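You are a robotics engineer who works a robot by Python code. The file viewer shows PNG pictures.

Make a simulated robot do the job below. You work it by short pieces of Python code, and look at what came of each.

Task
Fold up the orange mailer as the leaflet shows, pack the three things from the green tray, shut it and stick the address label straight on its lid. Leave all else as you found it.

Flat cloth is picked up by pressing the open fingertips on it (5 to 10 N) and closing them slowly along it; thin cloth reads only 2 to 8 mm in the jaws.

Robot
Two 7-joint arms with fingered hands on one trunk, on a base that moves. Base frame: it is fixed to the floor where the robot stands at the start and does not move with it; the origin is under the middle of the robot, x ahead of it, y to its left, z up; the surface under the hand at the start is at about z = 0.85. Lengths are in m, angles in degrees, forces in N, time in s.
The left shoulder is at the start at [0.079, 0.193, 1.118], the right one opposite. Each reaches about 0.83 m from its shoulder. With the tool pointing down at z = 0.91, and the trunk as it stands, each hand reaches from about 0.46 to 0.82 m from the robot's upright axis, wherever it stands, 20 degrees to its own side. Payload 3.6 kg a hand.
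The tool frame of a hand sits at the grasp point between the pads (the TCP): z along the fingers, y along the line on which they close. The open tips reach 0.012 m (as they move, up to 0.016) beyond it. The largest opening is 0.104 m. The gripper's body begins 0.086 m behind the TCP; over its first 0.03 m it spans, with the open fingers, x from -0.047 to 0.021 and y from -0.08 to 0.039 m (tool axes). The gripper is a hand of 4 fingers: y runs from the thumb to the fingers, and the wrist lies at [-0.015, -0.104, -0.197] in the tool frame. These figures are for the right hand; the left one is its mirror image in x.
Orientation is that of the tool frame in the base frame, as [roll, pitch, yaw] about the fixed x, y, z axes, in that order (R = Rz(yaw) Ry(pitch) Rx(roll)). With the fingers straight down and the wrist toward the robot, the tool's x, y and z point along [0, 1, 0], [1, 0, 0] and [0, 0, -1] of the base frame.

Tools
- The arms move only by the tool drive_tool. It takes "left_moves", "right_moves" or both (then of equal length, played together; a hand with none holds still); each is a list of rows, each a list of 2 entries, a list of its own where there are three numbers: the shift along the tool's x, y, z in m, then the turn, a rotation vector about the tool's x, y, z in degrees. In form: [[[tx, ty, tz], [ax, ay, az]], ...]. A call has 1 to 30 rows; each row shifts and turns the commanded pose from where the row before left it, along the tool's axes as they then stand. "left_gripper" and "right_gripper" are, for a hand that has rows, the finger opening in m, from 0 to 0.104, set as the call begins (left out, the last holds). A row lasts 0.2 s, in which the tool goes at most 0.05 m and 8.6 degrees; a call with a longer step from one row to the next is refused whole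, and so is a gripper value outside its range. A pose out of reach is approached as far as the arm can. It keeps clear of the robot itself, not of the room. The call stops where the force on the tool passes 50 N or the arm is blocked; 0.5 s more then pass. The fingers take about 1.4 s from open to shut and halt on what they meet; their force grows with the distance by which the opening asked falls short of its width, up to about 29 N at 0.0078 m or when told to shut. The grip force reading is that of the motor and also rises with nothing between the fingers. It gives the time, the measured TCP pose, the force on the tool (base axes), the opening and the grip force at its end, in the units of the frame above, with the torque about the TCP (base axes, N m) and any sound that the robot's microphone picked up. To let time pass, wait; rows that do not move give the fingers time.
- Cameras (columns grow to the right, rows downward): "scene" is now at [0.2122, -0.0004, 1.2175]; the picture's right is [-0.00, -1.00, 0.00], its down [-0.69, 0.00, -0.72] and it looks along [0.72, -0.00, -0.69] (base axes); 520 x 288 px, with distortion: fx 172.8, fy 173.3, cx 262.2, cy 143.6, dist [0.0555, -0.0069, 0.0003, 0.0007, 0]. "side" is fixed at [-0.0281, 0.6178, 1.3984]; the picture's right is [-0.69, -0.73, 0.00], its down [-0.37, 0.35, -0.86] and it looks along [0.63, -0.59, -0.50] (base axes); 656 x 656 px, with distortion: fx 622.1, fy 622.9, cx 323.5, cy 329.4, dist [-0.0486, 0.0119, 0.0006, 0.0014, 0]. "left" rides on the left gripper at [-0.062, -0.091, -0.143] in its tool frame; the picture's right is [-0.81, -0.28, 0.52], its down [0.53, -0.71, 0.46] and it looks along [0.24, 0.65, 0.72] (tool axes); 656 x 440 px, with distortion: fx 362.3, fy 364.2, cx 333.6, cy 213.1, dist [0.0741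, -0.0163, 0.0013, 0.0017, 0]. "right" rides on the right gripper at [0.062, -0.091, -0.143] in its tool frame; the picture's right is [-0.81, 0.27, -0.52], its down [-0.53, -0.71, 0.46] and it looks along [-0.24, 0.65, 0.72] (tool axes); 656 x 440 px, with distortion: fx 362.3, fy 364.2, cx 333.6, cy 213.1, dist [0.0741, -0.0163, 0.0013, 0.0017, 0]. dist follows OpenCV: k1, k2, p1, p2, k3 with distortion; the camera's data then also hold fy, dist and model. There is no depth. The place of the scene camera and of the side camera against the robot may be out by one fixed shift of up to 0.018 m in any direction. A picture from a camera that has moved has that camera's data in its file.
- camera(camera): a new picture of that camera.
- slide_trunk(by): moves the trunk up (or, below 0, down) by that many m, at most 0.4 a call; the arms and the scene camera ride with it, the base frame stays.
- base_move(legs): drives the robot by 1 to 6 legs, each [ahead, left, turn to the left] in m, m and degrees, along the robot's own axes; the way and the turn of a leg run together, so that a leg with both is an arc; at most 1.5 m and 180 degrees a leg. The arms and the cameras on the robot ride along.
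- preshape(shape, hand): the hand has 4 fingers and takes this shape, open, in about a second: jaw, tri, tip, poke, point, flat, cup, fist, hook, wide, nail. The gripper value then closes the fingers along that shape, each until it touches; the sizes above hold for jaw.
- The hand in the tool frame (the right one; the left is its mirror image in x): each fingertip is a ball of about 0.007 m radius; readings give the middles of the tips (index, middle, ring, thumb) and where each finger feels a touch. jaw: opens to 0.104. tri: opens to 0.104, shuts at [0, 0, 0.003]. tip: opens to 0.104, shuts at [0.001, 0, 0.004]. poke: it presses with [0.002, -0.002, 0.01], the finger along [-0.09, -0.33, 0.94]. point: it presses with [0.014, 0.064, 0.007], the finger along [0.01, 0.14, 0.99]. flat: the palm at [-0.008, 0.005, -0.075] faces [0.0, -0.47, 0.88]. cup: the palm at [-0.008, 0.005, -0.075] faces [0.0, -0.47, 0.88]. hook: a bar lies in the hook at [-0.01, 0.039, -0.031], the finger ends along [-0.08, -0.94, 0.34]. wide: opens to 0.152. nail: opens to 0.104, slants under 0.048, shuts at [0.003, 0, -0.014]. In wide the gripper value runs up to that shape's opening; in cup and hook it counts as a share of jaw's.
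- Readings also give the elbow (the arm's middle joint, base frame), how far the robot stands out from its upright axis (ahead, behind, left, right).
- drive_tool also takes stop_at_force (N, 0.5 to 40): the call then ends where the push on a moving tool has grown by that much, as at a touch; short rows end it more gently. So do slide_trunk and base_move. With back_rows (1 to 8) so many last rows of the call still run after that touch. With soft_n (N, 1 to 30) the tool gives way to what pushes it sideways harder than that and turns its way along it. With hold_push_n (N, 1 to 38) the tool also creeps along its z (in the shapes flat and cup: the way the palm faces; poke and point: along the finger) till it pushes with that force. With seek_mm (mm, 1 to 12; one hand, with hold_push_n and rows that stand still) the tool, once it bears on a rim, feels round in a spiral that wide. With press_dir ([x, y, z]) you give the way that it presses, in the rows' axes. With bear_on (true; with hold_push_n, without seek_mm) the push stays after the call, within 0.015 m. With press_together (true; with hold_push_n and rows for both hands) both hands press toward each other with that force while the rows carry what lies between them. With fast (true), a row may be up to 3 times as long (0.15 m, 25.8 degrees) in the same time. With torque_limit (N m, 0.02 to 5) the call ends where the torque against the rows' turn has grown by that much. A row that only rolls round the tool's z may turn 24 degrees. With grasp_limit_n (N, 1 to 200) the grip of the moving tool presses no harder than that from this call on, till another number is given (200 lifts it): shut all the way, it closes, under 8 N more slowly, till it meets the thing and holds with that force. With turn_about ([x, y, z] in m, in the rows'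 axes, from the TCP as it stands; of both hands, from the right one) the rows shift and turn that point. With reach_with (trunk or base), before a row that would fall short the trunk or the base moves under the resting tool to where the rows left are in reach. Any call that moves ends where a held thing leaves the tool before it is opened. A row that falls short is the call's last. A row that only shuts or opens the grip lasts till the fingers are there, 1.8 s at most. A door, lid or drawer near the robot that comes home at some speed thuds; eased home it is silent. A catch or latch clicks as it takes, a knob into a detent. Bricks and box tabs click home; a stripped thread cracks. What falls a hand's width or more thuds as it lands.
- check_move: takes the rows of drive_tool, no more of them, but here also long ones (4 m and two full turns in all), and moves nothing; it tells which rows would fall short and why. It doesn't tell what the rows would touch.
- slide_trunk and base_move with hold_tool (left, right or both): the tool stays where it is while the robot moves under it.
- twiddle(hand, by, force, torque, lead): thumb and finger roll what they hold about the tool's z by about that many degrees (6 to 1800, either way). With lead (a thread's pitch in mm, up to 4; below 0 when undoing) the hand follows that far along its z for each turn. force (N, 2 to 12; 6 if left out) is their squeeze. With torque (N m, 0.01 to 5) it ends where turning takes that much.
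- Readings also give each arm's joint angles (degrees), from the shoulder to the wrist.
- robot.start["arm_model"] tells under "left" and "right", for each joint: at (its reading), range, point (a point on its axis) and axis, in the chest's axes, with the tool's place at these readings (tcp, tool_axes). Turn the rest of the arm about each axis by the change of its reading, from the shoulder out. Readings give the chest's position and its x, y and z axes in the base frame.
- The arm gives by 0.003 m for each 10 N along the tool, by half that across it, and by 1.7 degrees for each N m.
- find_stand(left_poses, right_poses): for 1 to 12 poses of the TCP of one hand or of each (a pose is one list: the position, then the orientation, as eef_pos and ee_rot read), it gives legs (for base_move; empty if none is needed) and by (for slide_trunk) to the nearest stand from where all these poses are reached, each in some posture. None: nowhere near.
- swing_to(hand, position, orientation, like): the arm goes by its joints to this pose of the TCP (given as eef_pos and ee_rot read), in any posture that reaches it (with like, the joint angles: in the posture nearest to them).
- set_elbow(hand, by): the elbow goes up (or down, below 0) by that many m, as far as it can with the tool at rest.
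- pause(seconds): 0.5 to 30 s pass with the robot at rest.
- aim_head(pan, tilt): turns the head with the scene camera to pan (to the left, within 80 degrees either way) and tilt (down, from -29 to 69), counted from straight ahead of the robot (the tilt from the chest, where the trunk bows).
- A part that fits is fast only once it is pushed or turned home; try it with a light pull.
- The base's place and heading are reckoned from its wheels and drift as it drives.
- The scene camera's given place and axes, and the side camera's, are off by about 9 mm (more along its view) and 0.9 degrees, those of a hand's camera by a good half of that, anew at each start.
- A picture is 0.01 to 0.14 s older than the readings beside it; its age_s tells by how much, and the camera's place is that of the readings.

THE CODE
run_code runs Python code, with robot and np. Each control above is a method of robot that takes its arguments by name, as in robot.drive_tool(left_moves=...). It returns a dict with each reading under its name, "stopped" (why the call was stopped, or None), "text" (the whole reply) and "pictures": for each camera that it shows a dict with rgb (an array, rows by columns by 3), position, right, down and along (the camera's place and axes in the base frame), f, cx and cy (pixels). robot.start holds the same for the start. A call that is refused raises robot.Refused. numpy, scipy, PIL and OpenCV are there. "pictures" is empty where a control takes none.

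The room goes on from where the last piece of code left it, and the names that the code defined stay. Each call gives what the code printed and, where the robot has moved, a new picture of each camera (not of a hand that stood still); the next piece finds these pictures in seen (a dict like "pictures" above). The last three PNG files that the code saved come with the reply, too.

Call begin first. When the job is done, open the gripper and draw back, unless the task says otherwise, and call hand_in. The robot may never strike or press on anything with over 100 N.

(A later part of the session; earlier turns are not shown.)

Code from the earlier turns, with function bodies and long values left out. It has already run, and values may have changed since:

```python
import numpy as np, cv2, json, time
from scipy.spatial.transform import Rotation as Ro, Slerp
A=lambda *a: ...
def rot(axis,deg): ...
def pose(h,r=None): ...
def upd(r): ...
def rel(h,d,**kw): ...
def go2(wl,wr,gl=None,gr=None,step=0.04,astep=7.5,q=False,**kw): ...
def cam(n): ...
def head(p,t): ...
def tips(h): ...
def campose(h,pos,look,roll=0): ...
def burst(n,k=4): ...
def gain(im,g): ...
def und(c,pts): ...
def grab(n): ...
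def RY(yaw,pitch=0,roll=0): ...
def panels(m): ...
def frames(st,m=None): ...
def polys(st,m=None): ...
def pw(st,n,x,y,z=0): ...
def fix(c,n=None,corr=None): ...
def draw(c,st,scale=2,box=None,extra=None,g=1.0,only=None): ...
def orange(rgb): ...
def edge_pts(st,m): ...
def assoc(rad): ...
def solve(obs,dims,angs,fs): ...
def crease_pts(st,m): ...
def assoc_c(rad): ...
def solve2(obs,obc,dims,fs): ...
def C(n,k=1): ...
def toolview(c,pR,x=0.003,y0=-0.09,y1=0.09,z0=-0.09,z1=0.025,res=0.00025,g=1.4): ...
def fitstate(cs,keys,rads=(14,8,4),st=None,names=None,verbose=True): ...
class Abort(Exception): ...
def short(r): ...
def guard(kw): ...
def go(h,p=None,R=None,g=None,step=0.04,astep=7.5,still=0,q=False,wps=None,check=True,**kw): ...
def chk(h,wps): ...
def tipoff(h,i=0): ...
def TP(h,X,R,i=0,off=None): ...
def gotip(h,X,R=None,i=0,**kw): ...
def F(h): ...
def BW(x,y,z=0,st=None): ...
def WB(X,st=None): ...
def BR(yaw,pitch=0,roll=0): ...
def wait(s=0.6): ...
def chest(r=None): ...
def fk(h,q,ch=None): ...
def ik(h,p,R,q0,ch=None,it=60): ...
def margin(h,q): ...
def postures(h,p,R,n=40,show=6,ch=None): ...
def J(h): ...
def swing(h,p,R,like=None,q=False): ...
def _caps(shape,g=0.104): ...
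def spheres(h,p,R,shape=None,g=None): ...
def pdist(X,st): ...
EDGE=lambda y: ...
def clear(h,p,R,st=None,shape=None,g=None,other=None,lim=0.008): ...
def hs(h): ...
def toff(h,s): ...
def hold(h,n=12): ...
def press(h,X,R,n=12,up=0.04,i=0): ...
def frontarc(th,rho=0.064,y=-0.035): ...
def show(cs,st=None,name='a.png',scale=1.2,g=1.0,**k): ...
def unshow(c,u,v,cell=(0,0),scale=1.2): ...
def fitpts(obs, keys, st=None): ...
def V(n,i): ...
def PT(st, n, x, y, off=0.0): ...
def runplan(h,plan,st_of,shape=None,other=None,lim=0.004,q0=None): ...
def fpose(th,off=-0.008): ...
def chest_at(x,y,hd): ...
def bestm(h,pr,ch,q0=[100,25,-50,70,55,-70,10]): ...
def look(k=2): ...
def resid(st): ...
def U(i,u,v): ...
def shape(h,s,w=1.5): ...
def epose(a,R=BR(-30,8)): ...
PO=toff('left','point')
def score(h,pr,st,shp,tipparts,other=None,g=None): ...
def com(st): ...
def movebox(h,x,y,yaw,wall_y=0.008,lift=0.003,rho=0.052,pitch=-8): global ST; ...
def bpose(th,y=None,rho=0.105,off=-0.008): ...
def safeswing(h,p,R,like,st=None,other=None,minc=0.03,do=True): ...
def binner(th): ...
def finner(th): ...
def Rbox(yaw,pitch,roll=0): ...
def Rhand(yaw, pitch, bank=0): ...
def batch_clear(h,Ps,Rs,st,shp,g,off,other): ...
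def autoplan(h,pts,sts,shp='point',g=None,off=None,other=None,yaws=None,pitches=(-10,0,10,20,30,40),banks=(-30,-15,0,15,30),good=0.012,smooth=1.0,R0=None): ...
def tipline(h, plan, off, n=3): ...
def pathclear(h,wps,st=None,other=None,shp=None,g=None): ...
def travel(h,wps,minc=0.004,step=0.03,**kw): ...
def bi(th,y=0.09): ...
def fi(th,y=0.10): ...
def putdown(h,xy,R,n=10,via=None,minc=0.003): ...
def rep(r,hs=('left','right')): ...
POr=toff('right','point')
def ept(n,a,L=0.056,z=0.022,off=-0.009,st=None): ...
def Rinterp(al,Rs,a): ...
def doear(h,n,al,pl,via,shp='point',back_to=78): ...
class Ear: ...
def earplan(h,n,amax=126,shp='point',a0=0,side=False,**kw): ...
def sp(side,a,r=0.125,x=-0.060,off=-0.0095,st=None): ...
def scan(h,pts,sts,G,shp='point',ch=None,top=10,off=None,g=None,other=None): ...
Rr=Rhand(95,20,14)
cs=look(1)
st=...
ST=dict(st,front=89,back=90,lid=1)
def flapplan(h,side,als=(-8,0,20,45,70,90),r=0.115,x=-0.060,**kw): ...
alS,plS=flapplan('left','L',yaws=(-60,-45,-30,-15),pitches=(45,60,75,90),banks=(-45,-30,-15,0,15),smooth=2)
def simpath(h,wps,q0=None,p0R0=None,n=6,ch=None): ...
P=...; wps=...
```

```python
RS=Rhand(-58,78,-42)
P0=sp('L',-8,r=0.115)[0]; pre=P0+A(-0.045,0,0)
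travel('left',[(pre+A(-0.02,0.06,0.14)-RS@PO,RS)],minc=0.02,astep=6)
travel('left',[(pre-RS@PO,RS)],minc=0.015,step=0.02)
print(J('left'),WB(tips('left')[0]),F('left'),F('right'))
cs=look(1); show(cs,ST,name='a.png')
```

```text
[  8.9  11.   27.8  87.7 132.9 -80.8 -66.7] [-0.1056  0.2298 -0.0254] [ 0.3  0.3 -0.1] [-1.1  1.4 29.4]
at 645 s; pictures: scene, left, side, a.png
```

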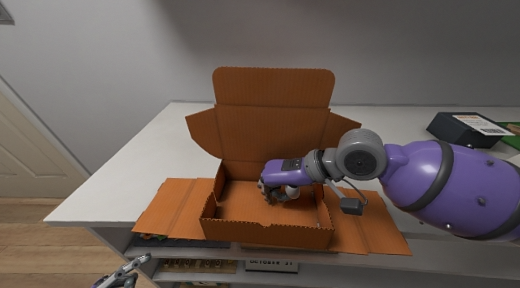

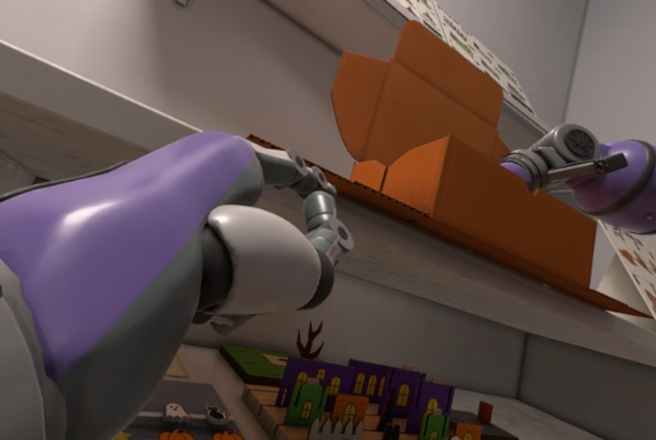

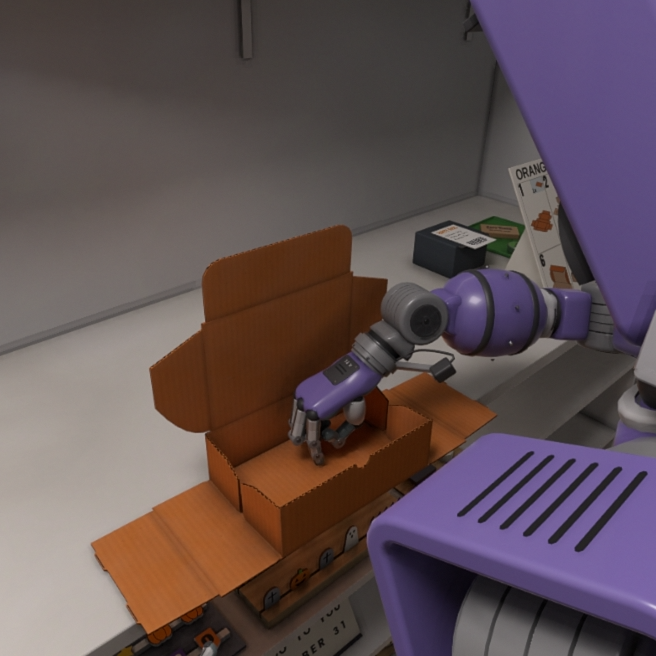

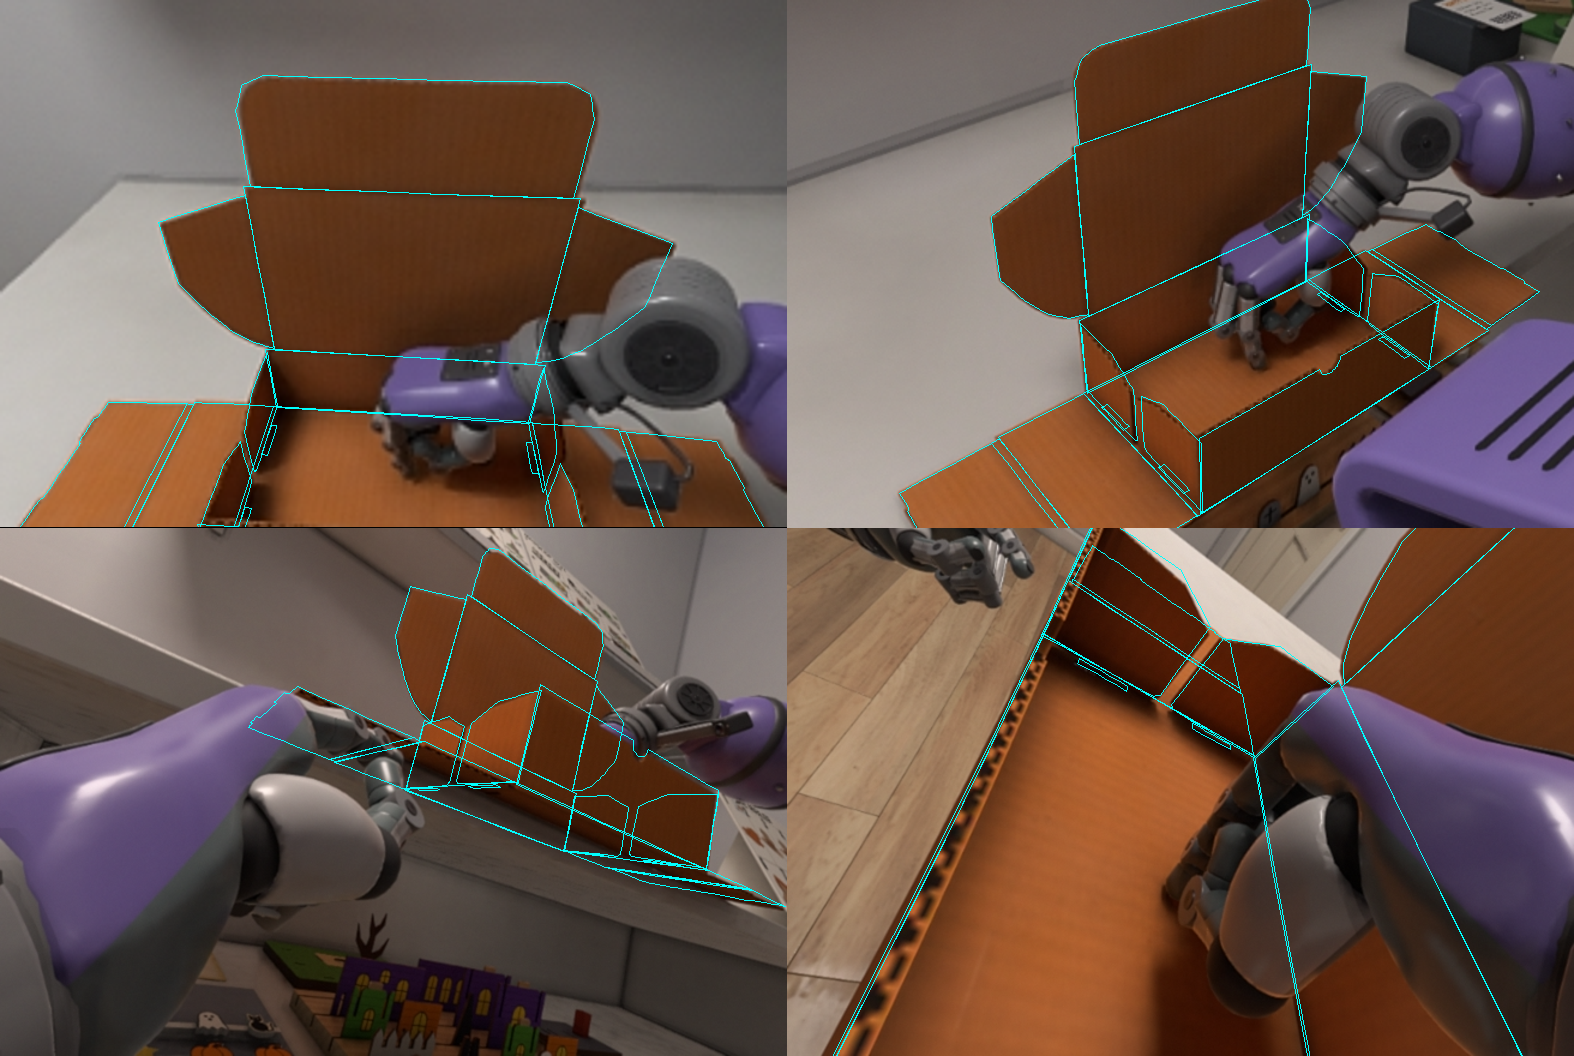

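```python
def arc(h,fn,angs,R,off,lim=6,da=5,step=0.008,a0=None):
    a=a0
    for b in angs:
        n=max(1,int(np.ceil(abs(b-a)/da))); wps=[]
        for t in np.linspace(a,b,n+1)[1:]:
            Rt=R(t) if callable(R) else R; wps.append((fn(t)-Rt@off,Rt))
        r=go(h,wps=wps,step=step,astep=3,still=3,q=True); a=b
        f=A(r.get(h+'_mean force',r[h+'_wrist_force'])); print(b,f.round(1),end='; ')
        if np.linalg.norm(f)>lim or r['stopped']: raise Abort('high force')
    print()
r=go('left',wps=[(P0-RS@PO,RS)],step=0.006,stop_at_force=2.5,q=True)
print(WB(tips('left')[0]))
arc('left',lambda a:sp('L',a,r=0.115)[0],[2,10,20,35],RS,PO,a0=-8)
```

```text
[-0.0613  0.2331 -0.0252]
2 [-0.1  0.1 -0.2]; 10 [-0.1  0.3 -1. ]; 20 [-0.3  0.1 -1.3]; 35 [ 0.3  0.6 -1.1];
at 655 s; pictures: scene, left, side
```

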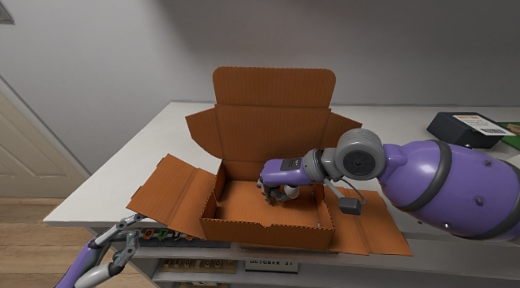

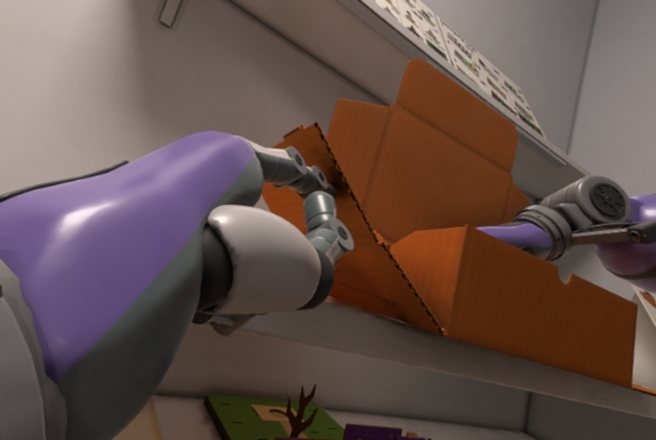

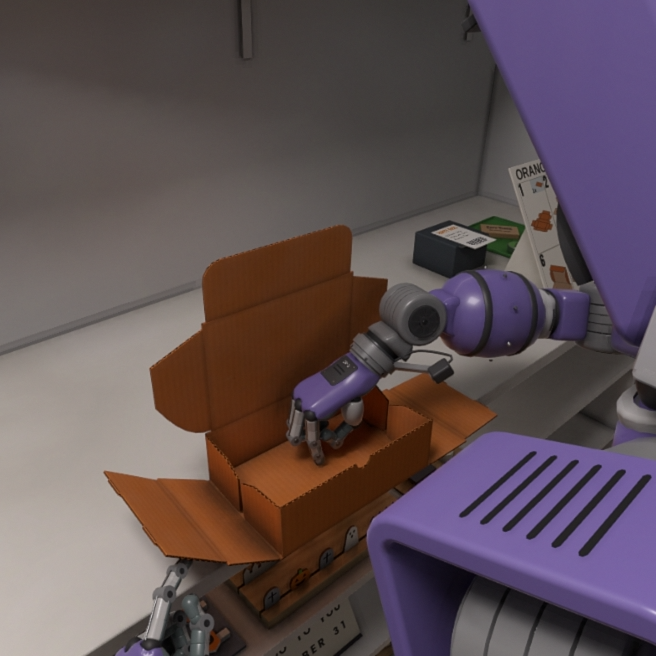

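```python
fx=lambda a:sp('L',a,r=0.115,x=np.interp(a,[35,65],[-0.060,-0.045]))[0]
arc('left',fx,[50,65],RS,PO,a0=35,lim=4)
cs=look(1); st=fitstate(cs,['sideL','stripL','back','lid'],st=dict(ST,sideL=65,stripL=0),names=['wing','tuck','in'],rads=(10,6,3)); show(cs,st,name='a.png')
```

```text
50 [-0.4  0.6 -0.8]; 65 [-0.6  0.7 -0.4]; 
fit {'sideL': 58.5, 'stripL': 14.0, 'back': 88.9, 'lid': 2.5} med 0.5 n 139
at 659 s; pictures: scene, left, side, a.png
```

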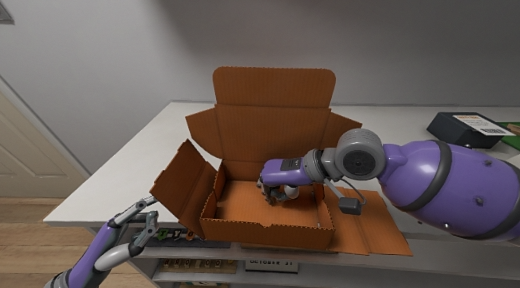

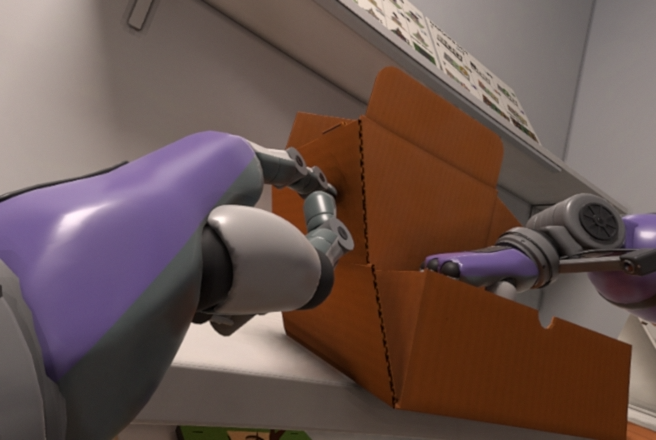

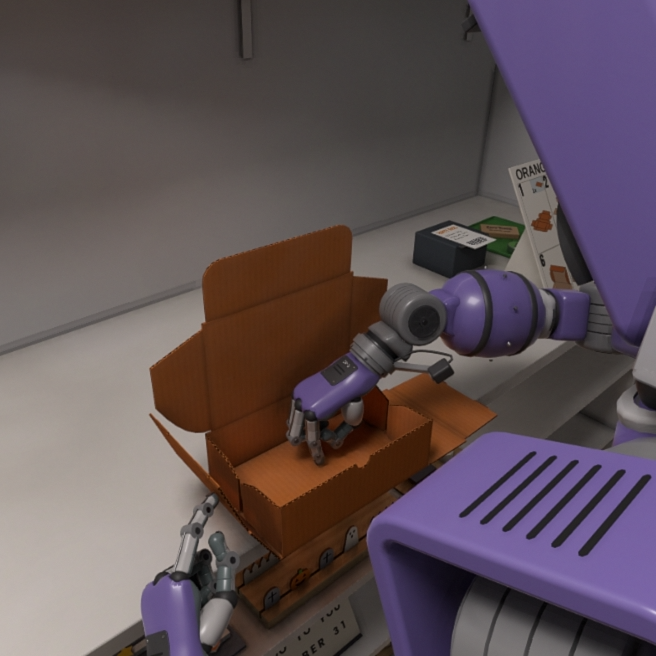

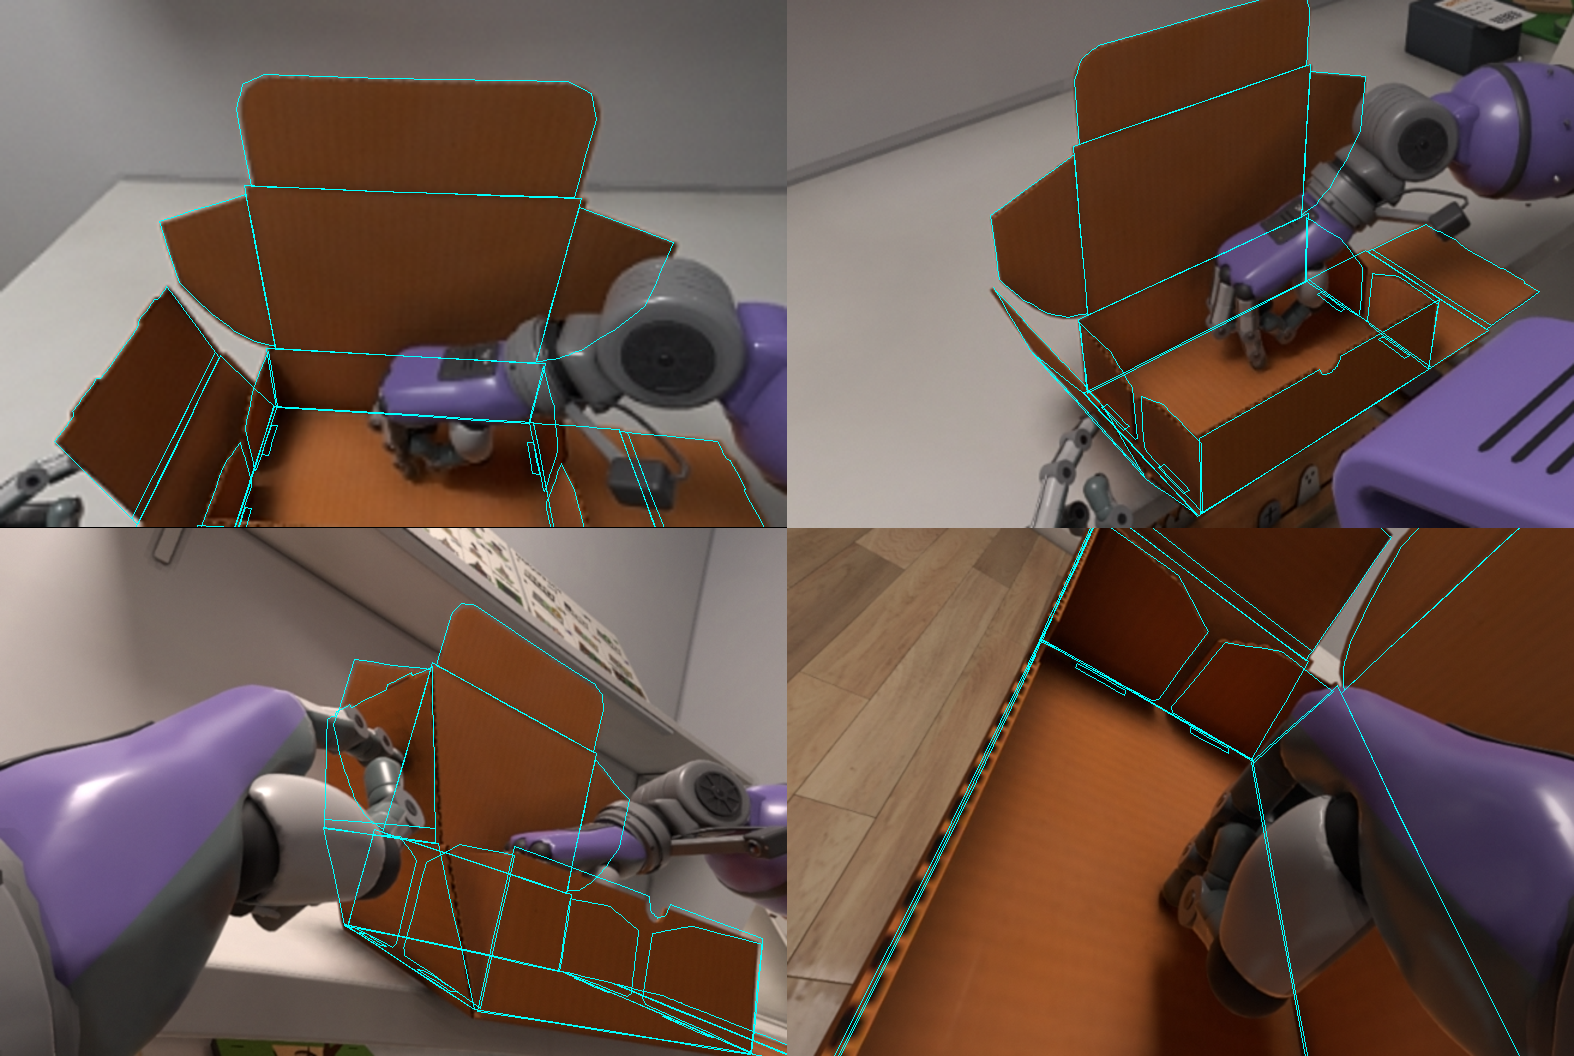

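```python
fx=lambda a:sp('L',a,r=np.interp(a,[65,90],[0.115,0.108]),x=-0.045)[0]
arc('left',fx,[72,80,88,95],RS,PO,a0=65,lim=3.5)
cs=look(1); st=fitstate(cs,['sideL','stripL','back','lid'],st=dict(ST,sideL=88,stripL=15),names=['wing','tuck','in'],rads=(10,6,3)); show(cs,st,name='a.png')
```

```text
72 [ 0.8  0.8 -0.1]; 80 [0.1 1.  0.2]; 88 [-0.1  0.8  0.3]; 95 [ 0.4  1.6 -0.3]; 
fit {'sideL': 89.3, 'stripL': 13.2, 'back': 88.4, 'lid': 3.1} med 0.55 n 135
at 664 s; pictures: scene, left, side, a.png
```

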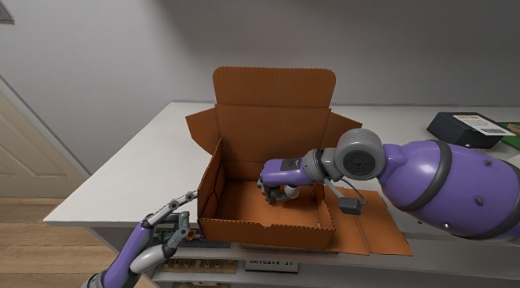

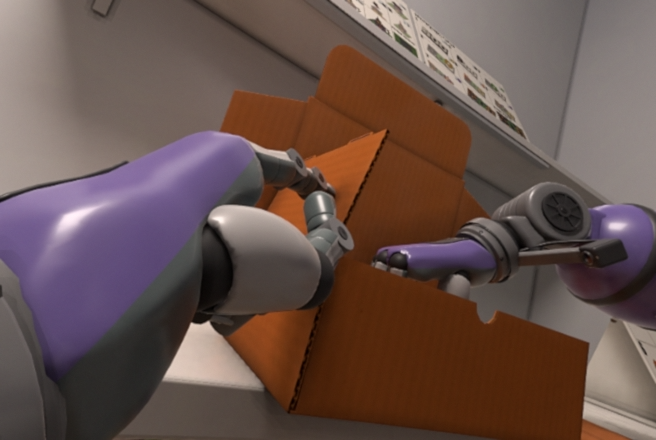

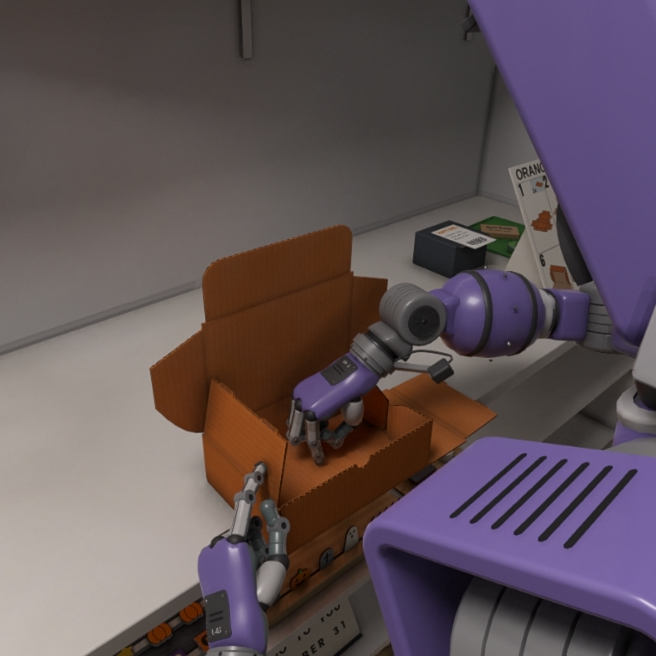

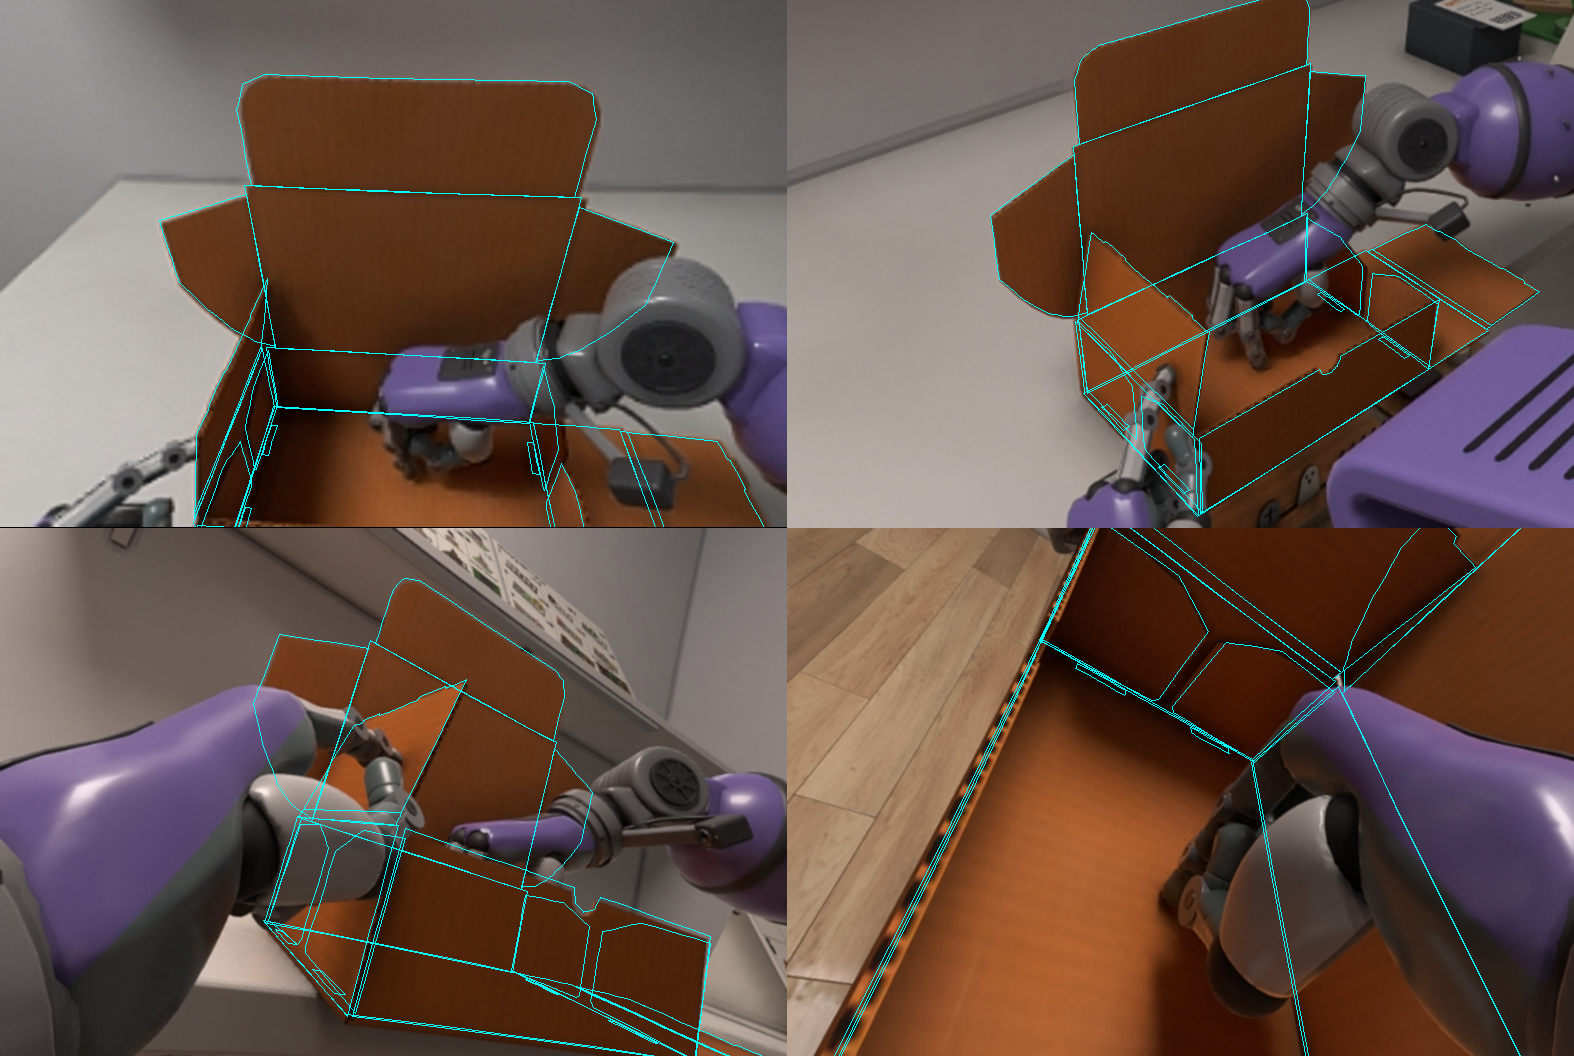

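```python
wait(2)
arc('left',fx,[70,45],RS,PO,a0=95,lim=3.5)
rel('left',(-0.06,0.03,0.0),step=0.015,q=True)
cs=look(1); st=fitstate(cs,['sideL','stripL','back','lid','x','y','yaw'],st=dict(ST,sideL=55,stripL=0),names=['wing','tuck','in'],rads=(20,10,6,3)); show(cs,st,name='a.png')
```

```text
70 [0.3 0.1 0.1]; 45 [ 0.  -0.4 -0.2]; 
fit {'sideL': 64.5, 'stripL': -3.6, 'back': 89.3, 'lid': 1.8, 'x': 0.4041, 'y': 0.2049, 'yaw': -3.9} med 0.44 n 155
at 673 s; pictures: scene, left, side, a.png
```

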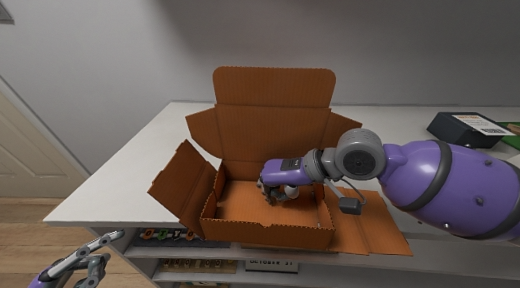

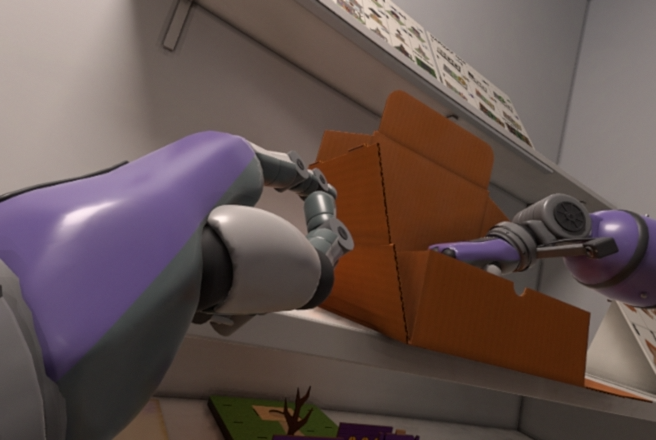

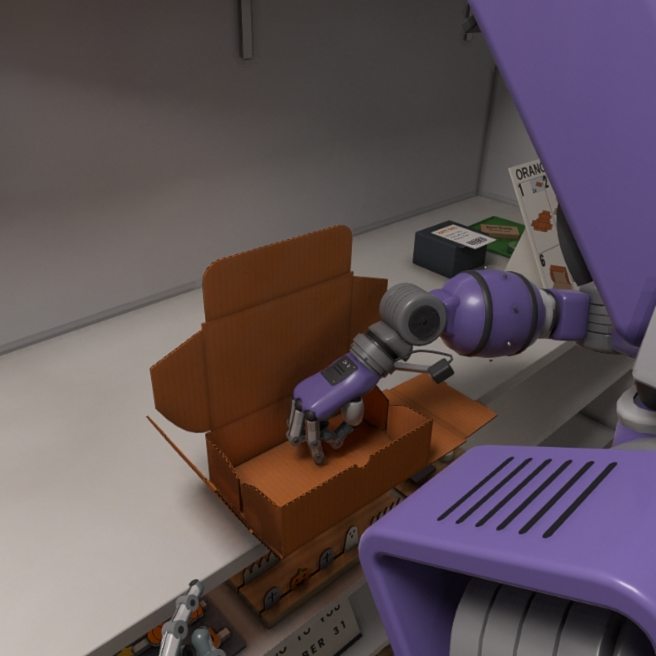

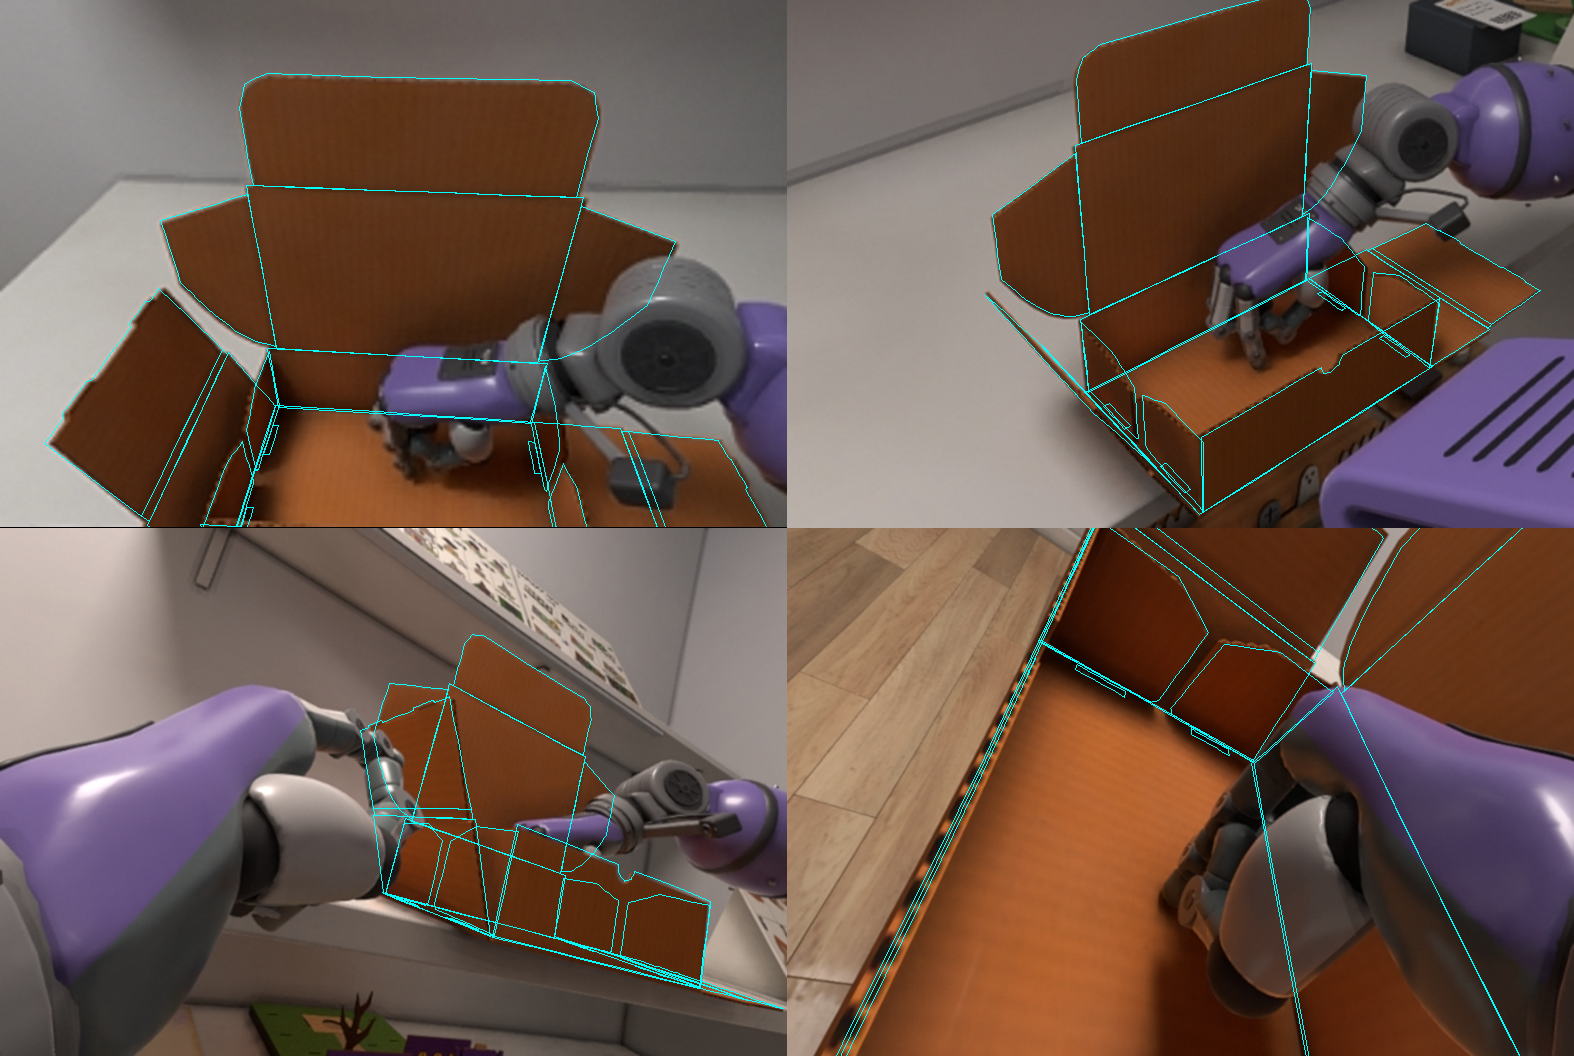

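```python
ST=dict(st,sideL=63,stripL=0)
rel('right',(0,0,0.02),step=0.01,q=True)
R=pose('right')[1]
travel('right',[TP('right',BW(0.0,-0.03,0.10),R),TP('right',BW(-0.05,-0.25,0.15),R)])
shape('right','point',0.5); shape('left','poke')
def armclear(h,q,st=None):
    pts=fk(h,q)[2]; el,wr=pts[3],pts[5]; X=np.linspace(el,wr,10); r=np.interp(np.linspace(0,1,10),[0,0.3,0.7,1],[0.055,0.065,0.06,0.04])
    d=np.min([v for v in pdist(X,st or ST).values()],0); t=np.hypot(np.maximum(EDGE(X[:,1])-X[:,0],0),np.maximum(X[:,2]-0.85,0))
    return (np.minimum(d,t)-r).min()
ol=toff('left','poke'); res=[]
for ypb in [(y,p,b) for y in (-75,-60,-45,-30,-15) for p in (-10,0,10) for b in (-15,0,15)]:
    R=Rhand(*ypb); p=BW(0.012,0.0,0.007)-R@ol
    c=batch_clear('left',p[None],R[None],dict(ST,sideR=90),'poke',None,ol,None)[0]
    q,e=ik('left',p,R,A(100,25,-50,70,55,-70,10)); res.append((round(margin('left',q)) if e<1e-3 else -99,round(c*1000),round(armclear('left',q)*1000),ypb))
res.sort(key=lambda k:-(min(k[0],30)+3*min(k[1],11))); print(res[:12])
```

```text
[(30, 12, -14, (-75, -10, 15)), (38, 12, -28, (-75, 0, 0)), (36, 12, -33, (-75, 10, 0)), (28, 12, -13, (-60, -10, 15)), (28, 12, -25, (-60, 10, 0)), (27, 12, -14, (-75, 0, 15)), (32, 10, -24, (-60, 0, 0)), (27, 11, -17, (-45, 0, 0)), (26, 12, -19, (-75, 10, 15)), (23, 12, -7, (-60, 0, 15)), (23, 12, -8, (-30, 0, 0)), (22, 12, -14, (-45, -10, 15))]
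at 682 s; pictures: scene, right, side
```

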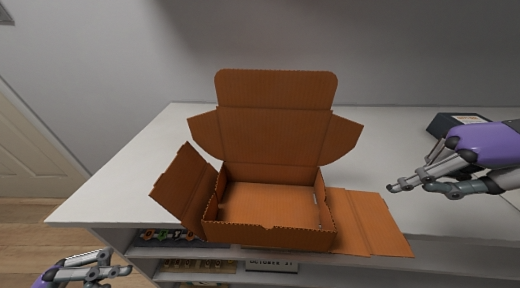

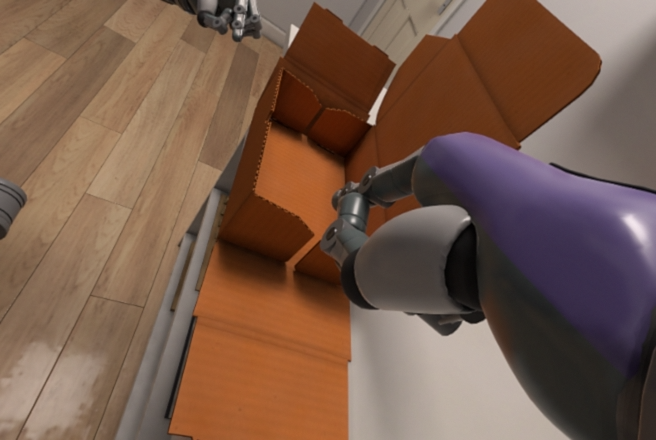

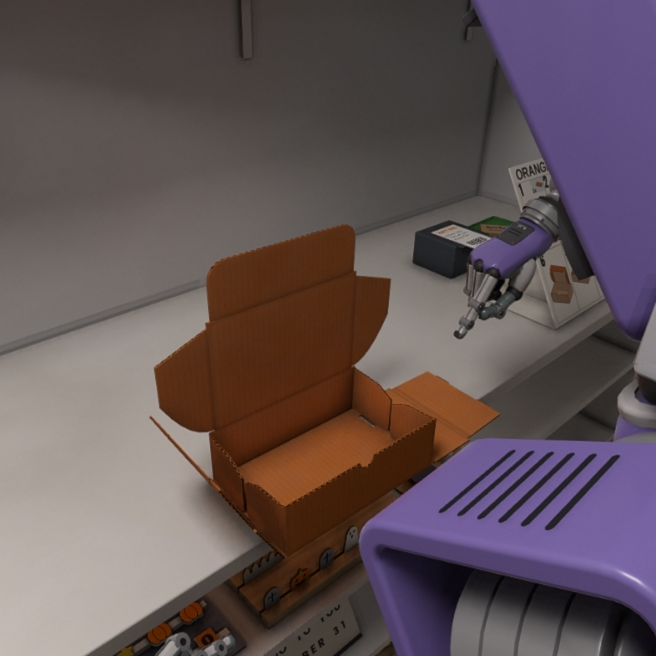

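```python
cs=[C('scene'),C('side'),C('right'),C('left')]
st=fitstate(cs,['sideL','back','lid','x','y','yaw','front'],st=ST,names=['wing','tuck','in','slot','front'],rads=(14,8,4,3)); show(cs,st,name='a.png'); ST=st
res=[]
for hy in (0.0,-0.035):
  for ypb in [(y,p,b) for y in (-60,-45,-30,-15,0) for p in (-10,0,10,20) for b in (-15,0,15)]:
    R=Rhand(*ypb); p=BW(0.012,hy,0.007)-R@ol
    c=batch_clear('left',p[None],R[None],dict(ST,sideR=90),'poke',None,ol,None)[0]
    if c<0.008: continue
    q,e=ik('left',p,R,A(100,25,-50,70,55,-70,10)); res.append((round(margin('left',q)) if e<1e-3 else -99,round(c*1000),round(armclear('left',q)*1000),hy,ypb))
res.sort(key=lambda k:-(min(k[0],25)+3*min(k[1],11)+min(k[2],25))); print(res[:12])
```

```text
fit {'sideL': 62.3, 'back': 92.5, 'lid': -2.2, 'x': 0.4031, 'y': 0.2012, 'yaw': -3.9, 'front': 92.8} med 0.27 n 218
[(17, 11, 28, -0.035, (-15, 20, 15)), (17, 12, 29, -0.035, (0, 10, -15)), (16, 12, 24, -0.035, (-45, 20, 15)), (15, 12, 28, -0.035, (-30, 20, 0)), (15, 12, 35, -0.035, (-30, 20, 15)), (15, 12, 39, -0.035, (-15, 20, 0)), (15, 11, 50, -0.035, (0, 20, -15)), (14, 11, 37, 0.0, (-15, 20, 15)), (14, 12, 31, 0.0, (0, 10, -15)), (14, 12, 42, 0.0, (0, 20, 0)), (13, 12, 26, 0.0, (-45, 20, 15)), (13, 12, 29, 0.0, (-30, 20, 0))]
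at 682 s; pictures: a.png
```

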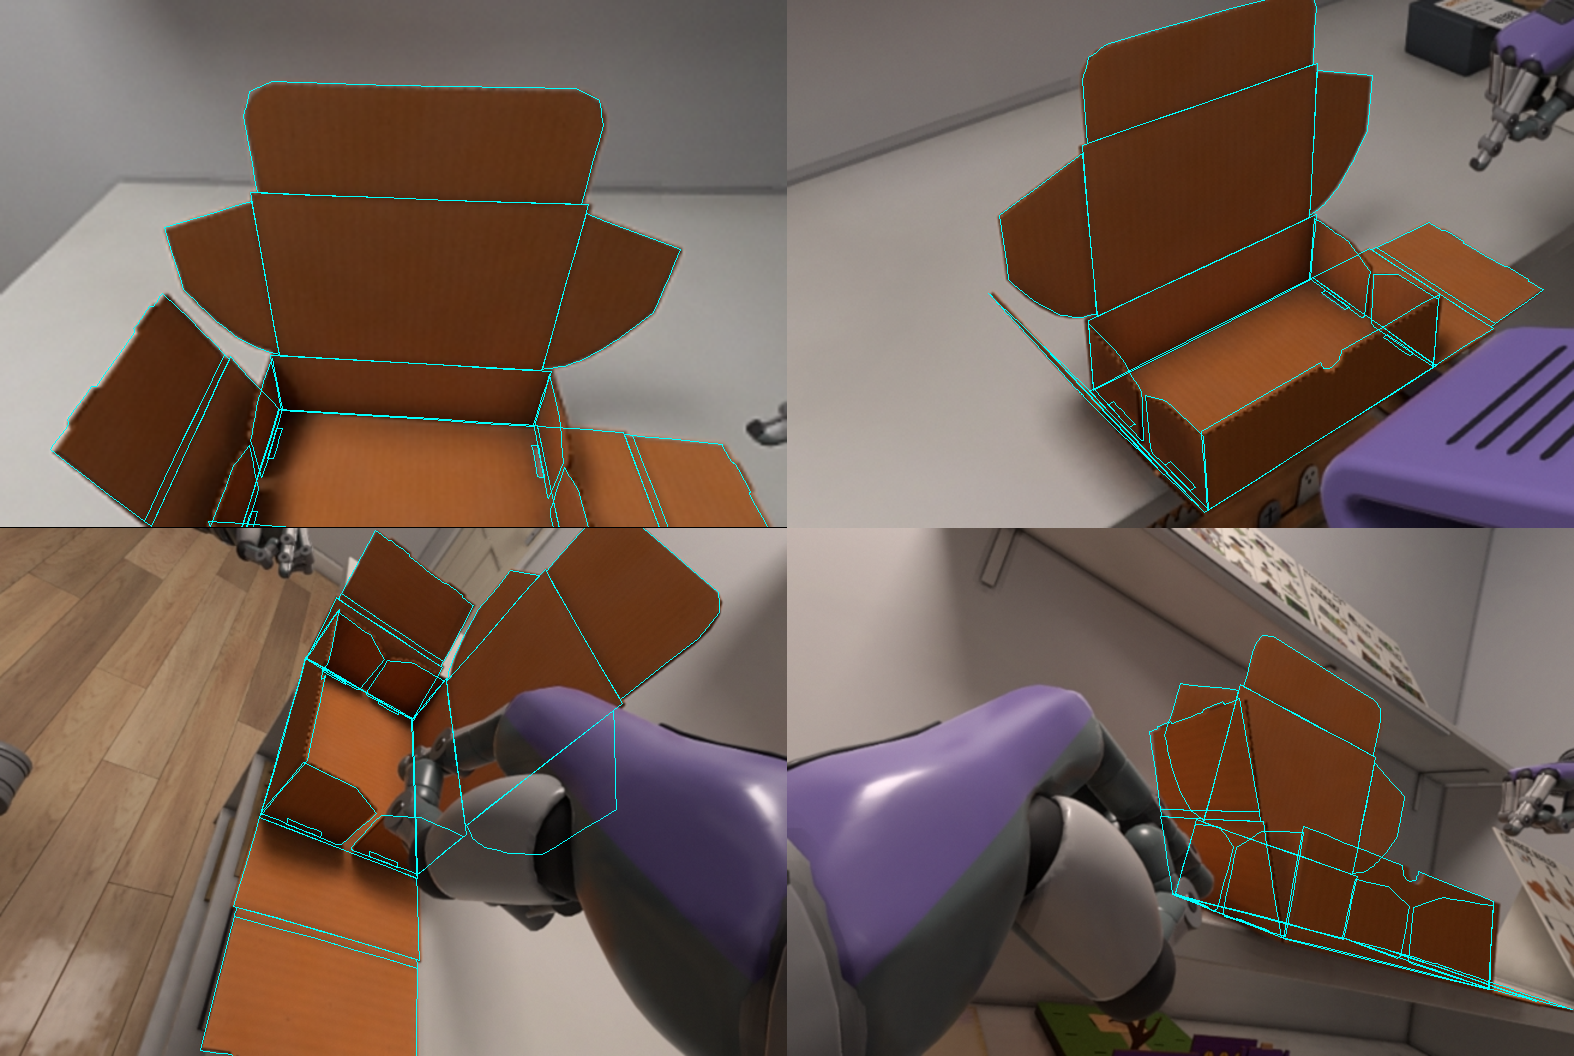

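```python
RH=Rhand(-30,18,0)
w=[TP('left',BW(-0.14,0.20,0.2),Rhand(-50,55,-25)),TP('left',BW(-0.10,0.08,0.18),Rhand(-35,30,-5)),TP('left',BW(0.0,-0.025,0.12),RH),TP('left',BW(0.012,-0.025,0.01),RH)]
m,q=simpath('left',w); print(m,q.round(),armclear('left',q))
travel('left',w[:3],minc=0.01,astep=6)
print(J('left'),armclear('left',J('left')))
putdown('left',(0.012,-0.025),RH,30,via=[])
print(armclear('left',J('left')))
RSr=Rhand(58,78,42); P=[sp('R',a,r=0.115,x=-0.052) for a in (-8,0,20,45,70,90)]
pre=P[0][0]+A(-0.055,0,0)
wps=[(pre+A(-0.02,-0.05,0.14)-RSr@POr,RSr),(pre-RSr@POr,RSr)]+[(p[0]-RSr@POr,RSr) for p in P]
print(simpath('right',wps),[round(1000*batch_clear('right',w[0][None],RSr[None],dict(p[1],sideR=max(0,p[1]['sideR'])),'point',None,POr,hs('left'))[0]) for w,p in zip(wps[2:],P)])
```

```text
[4, -99, -99, 1] [-57. 146.  67. 129.  17. -58.  90.] 0.026717449610527112
Traceback (most recent call last):
  File "code110", line 4, in <module>
    travel('left',w[:3],minc=0.01,astep=6)
    ~~~~~~^^^^^^^^^^^^^^^^^^^^^^^^^^^^^^^^
Abort: left hand would fall short: row 8, 9, 10, 11, 12, 13, 14, 15, 16, 17, 18, 19 (row 8: joint 4 at its end (1 is at the shoulder); short by 0.004 m and 1.0 degrees; another posture of the arm reaches the last pose; with reach_with the robot looks for a place from which the rows are in reach)
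at 682 s; pictures: scene, side
```

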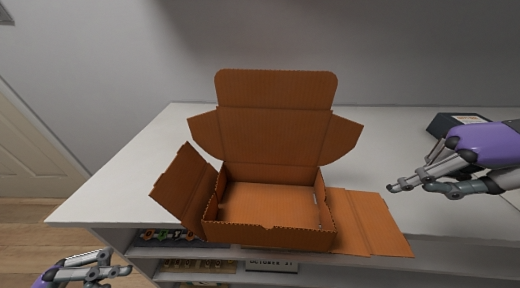

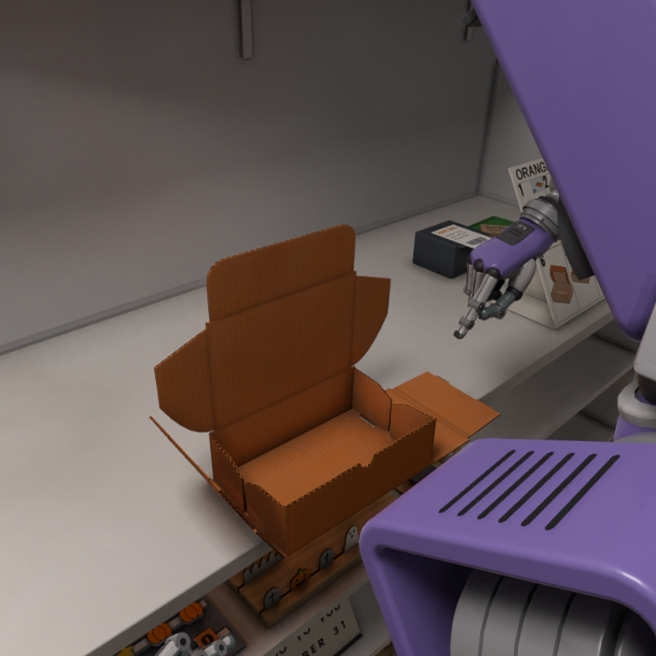

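```python
for RHy in [(-30,18,0),(-45,20,15)]:
    RH=Rhand(*RHy)
    w=[TP('left',BW(-0.10,0.33,0.12),Rhand(-60,55,-25)),TP('left',BW(-0.02,0.27,0.22),Rhand(-70,20,0)),TP('left',BW(0.0,0.02,0.19),Rhand(-65,20,0)),TP('left',BW(0.008,-0.025,0.11),Rhand(-45,20,5)),TP('left',BW(0.012,-0.025,0.05),RH),TP('left',BW(0.012,-0.025,0.01),RH)]
    m,q=simpath('left',w); print(m,q.round(),armclear('left',q),pathclear('left',w[:-1]))
    chk('left',w)
```

```text
[25, 27, 24, 12, 12, 13] [ 74.  32. -62. 129.  19. -72.  45.] 0.022364103249178667 0.023038758157339724
every row is in reach
[25, 27, 24, 12, 12, 13] [ 77.  35. -66. 129.  19. -64.  27.] 0.021290725674301854 0.022590657174263548
every row is in reach
at 682 s; pictures: scene, side
```

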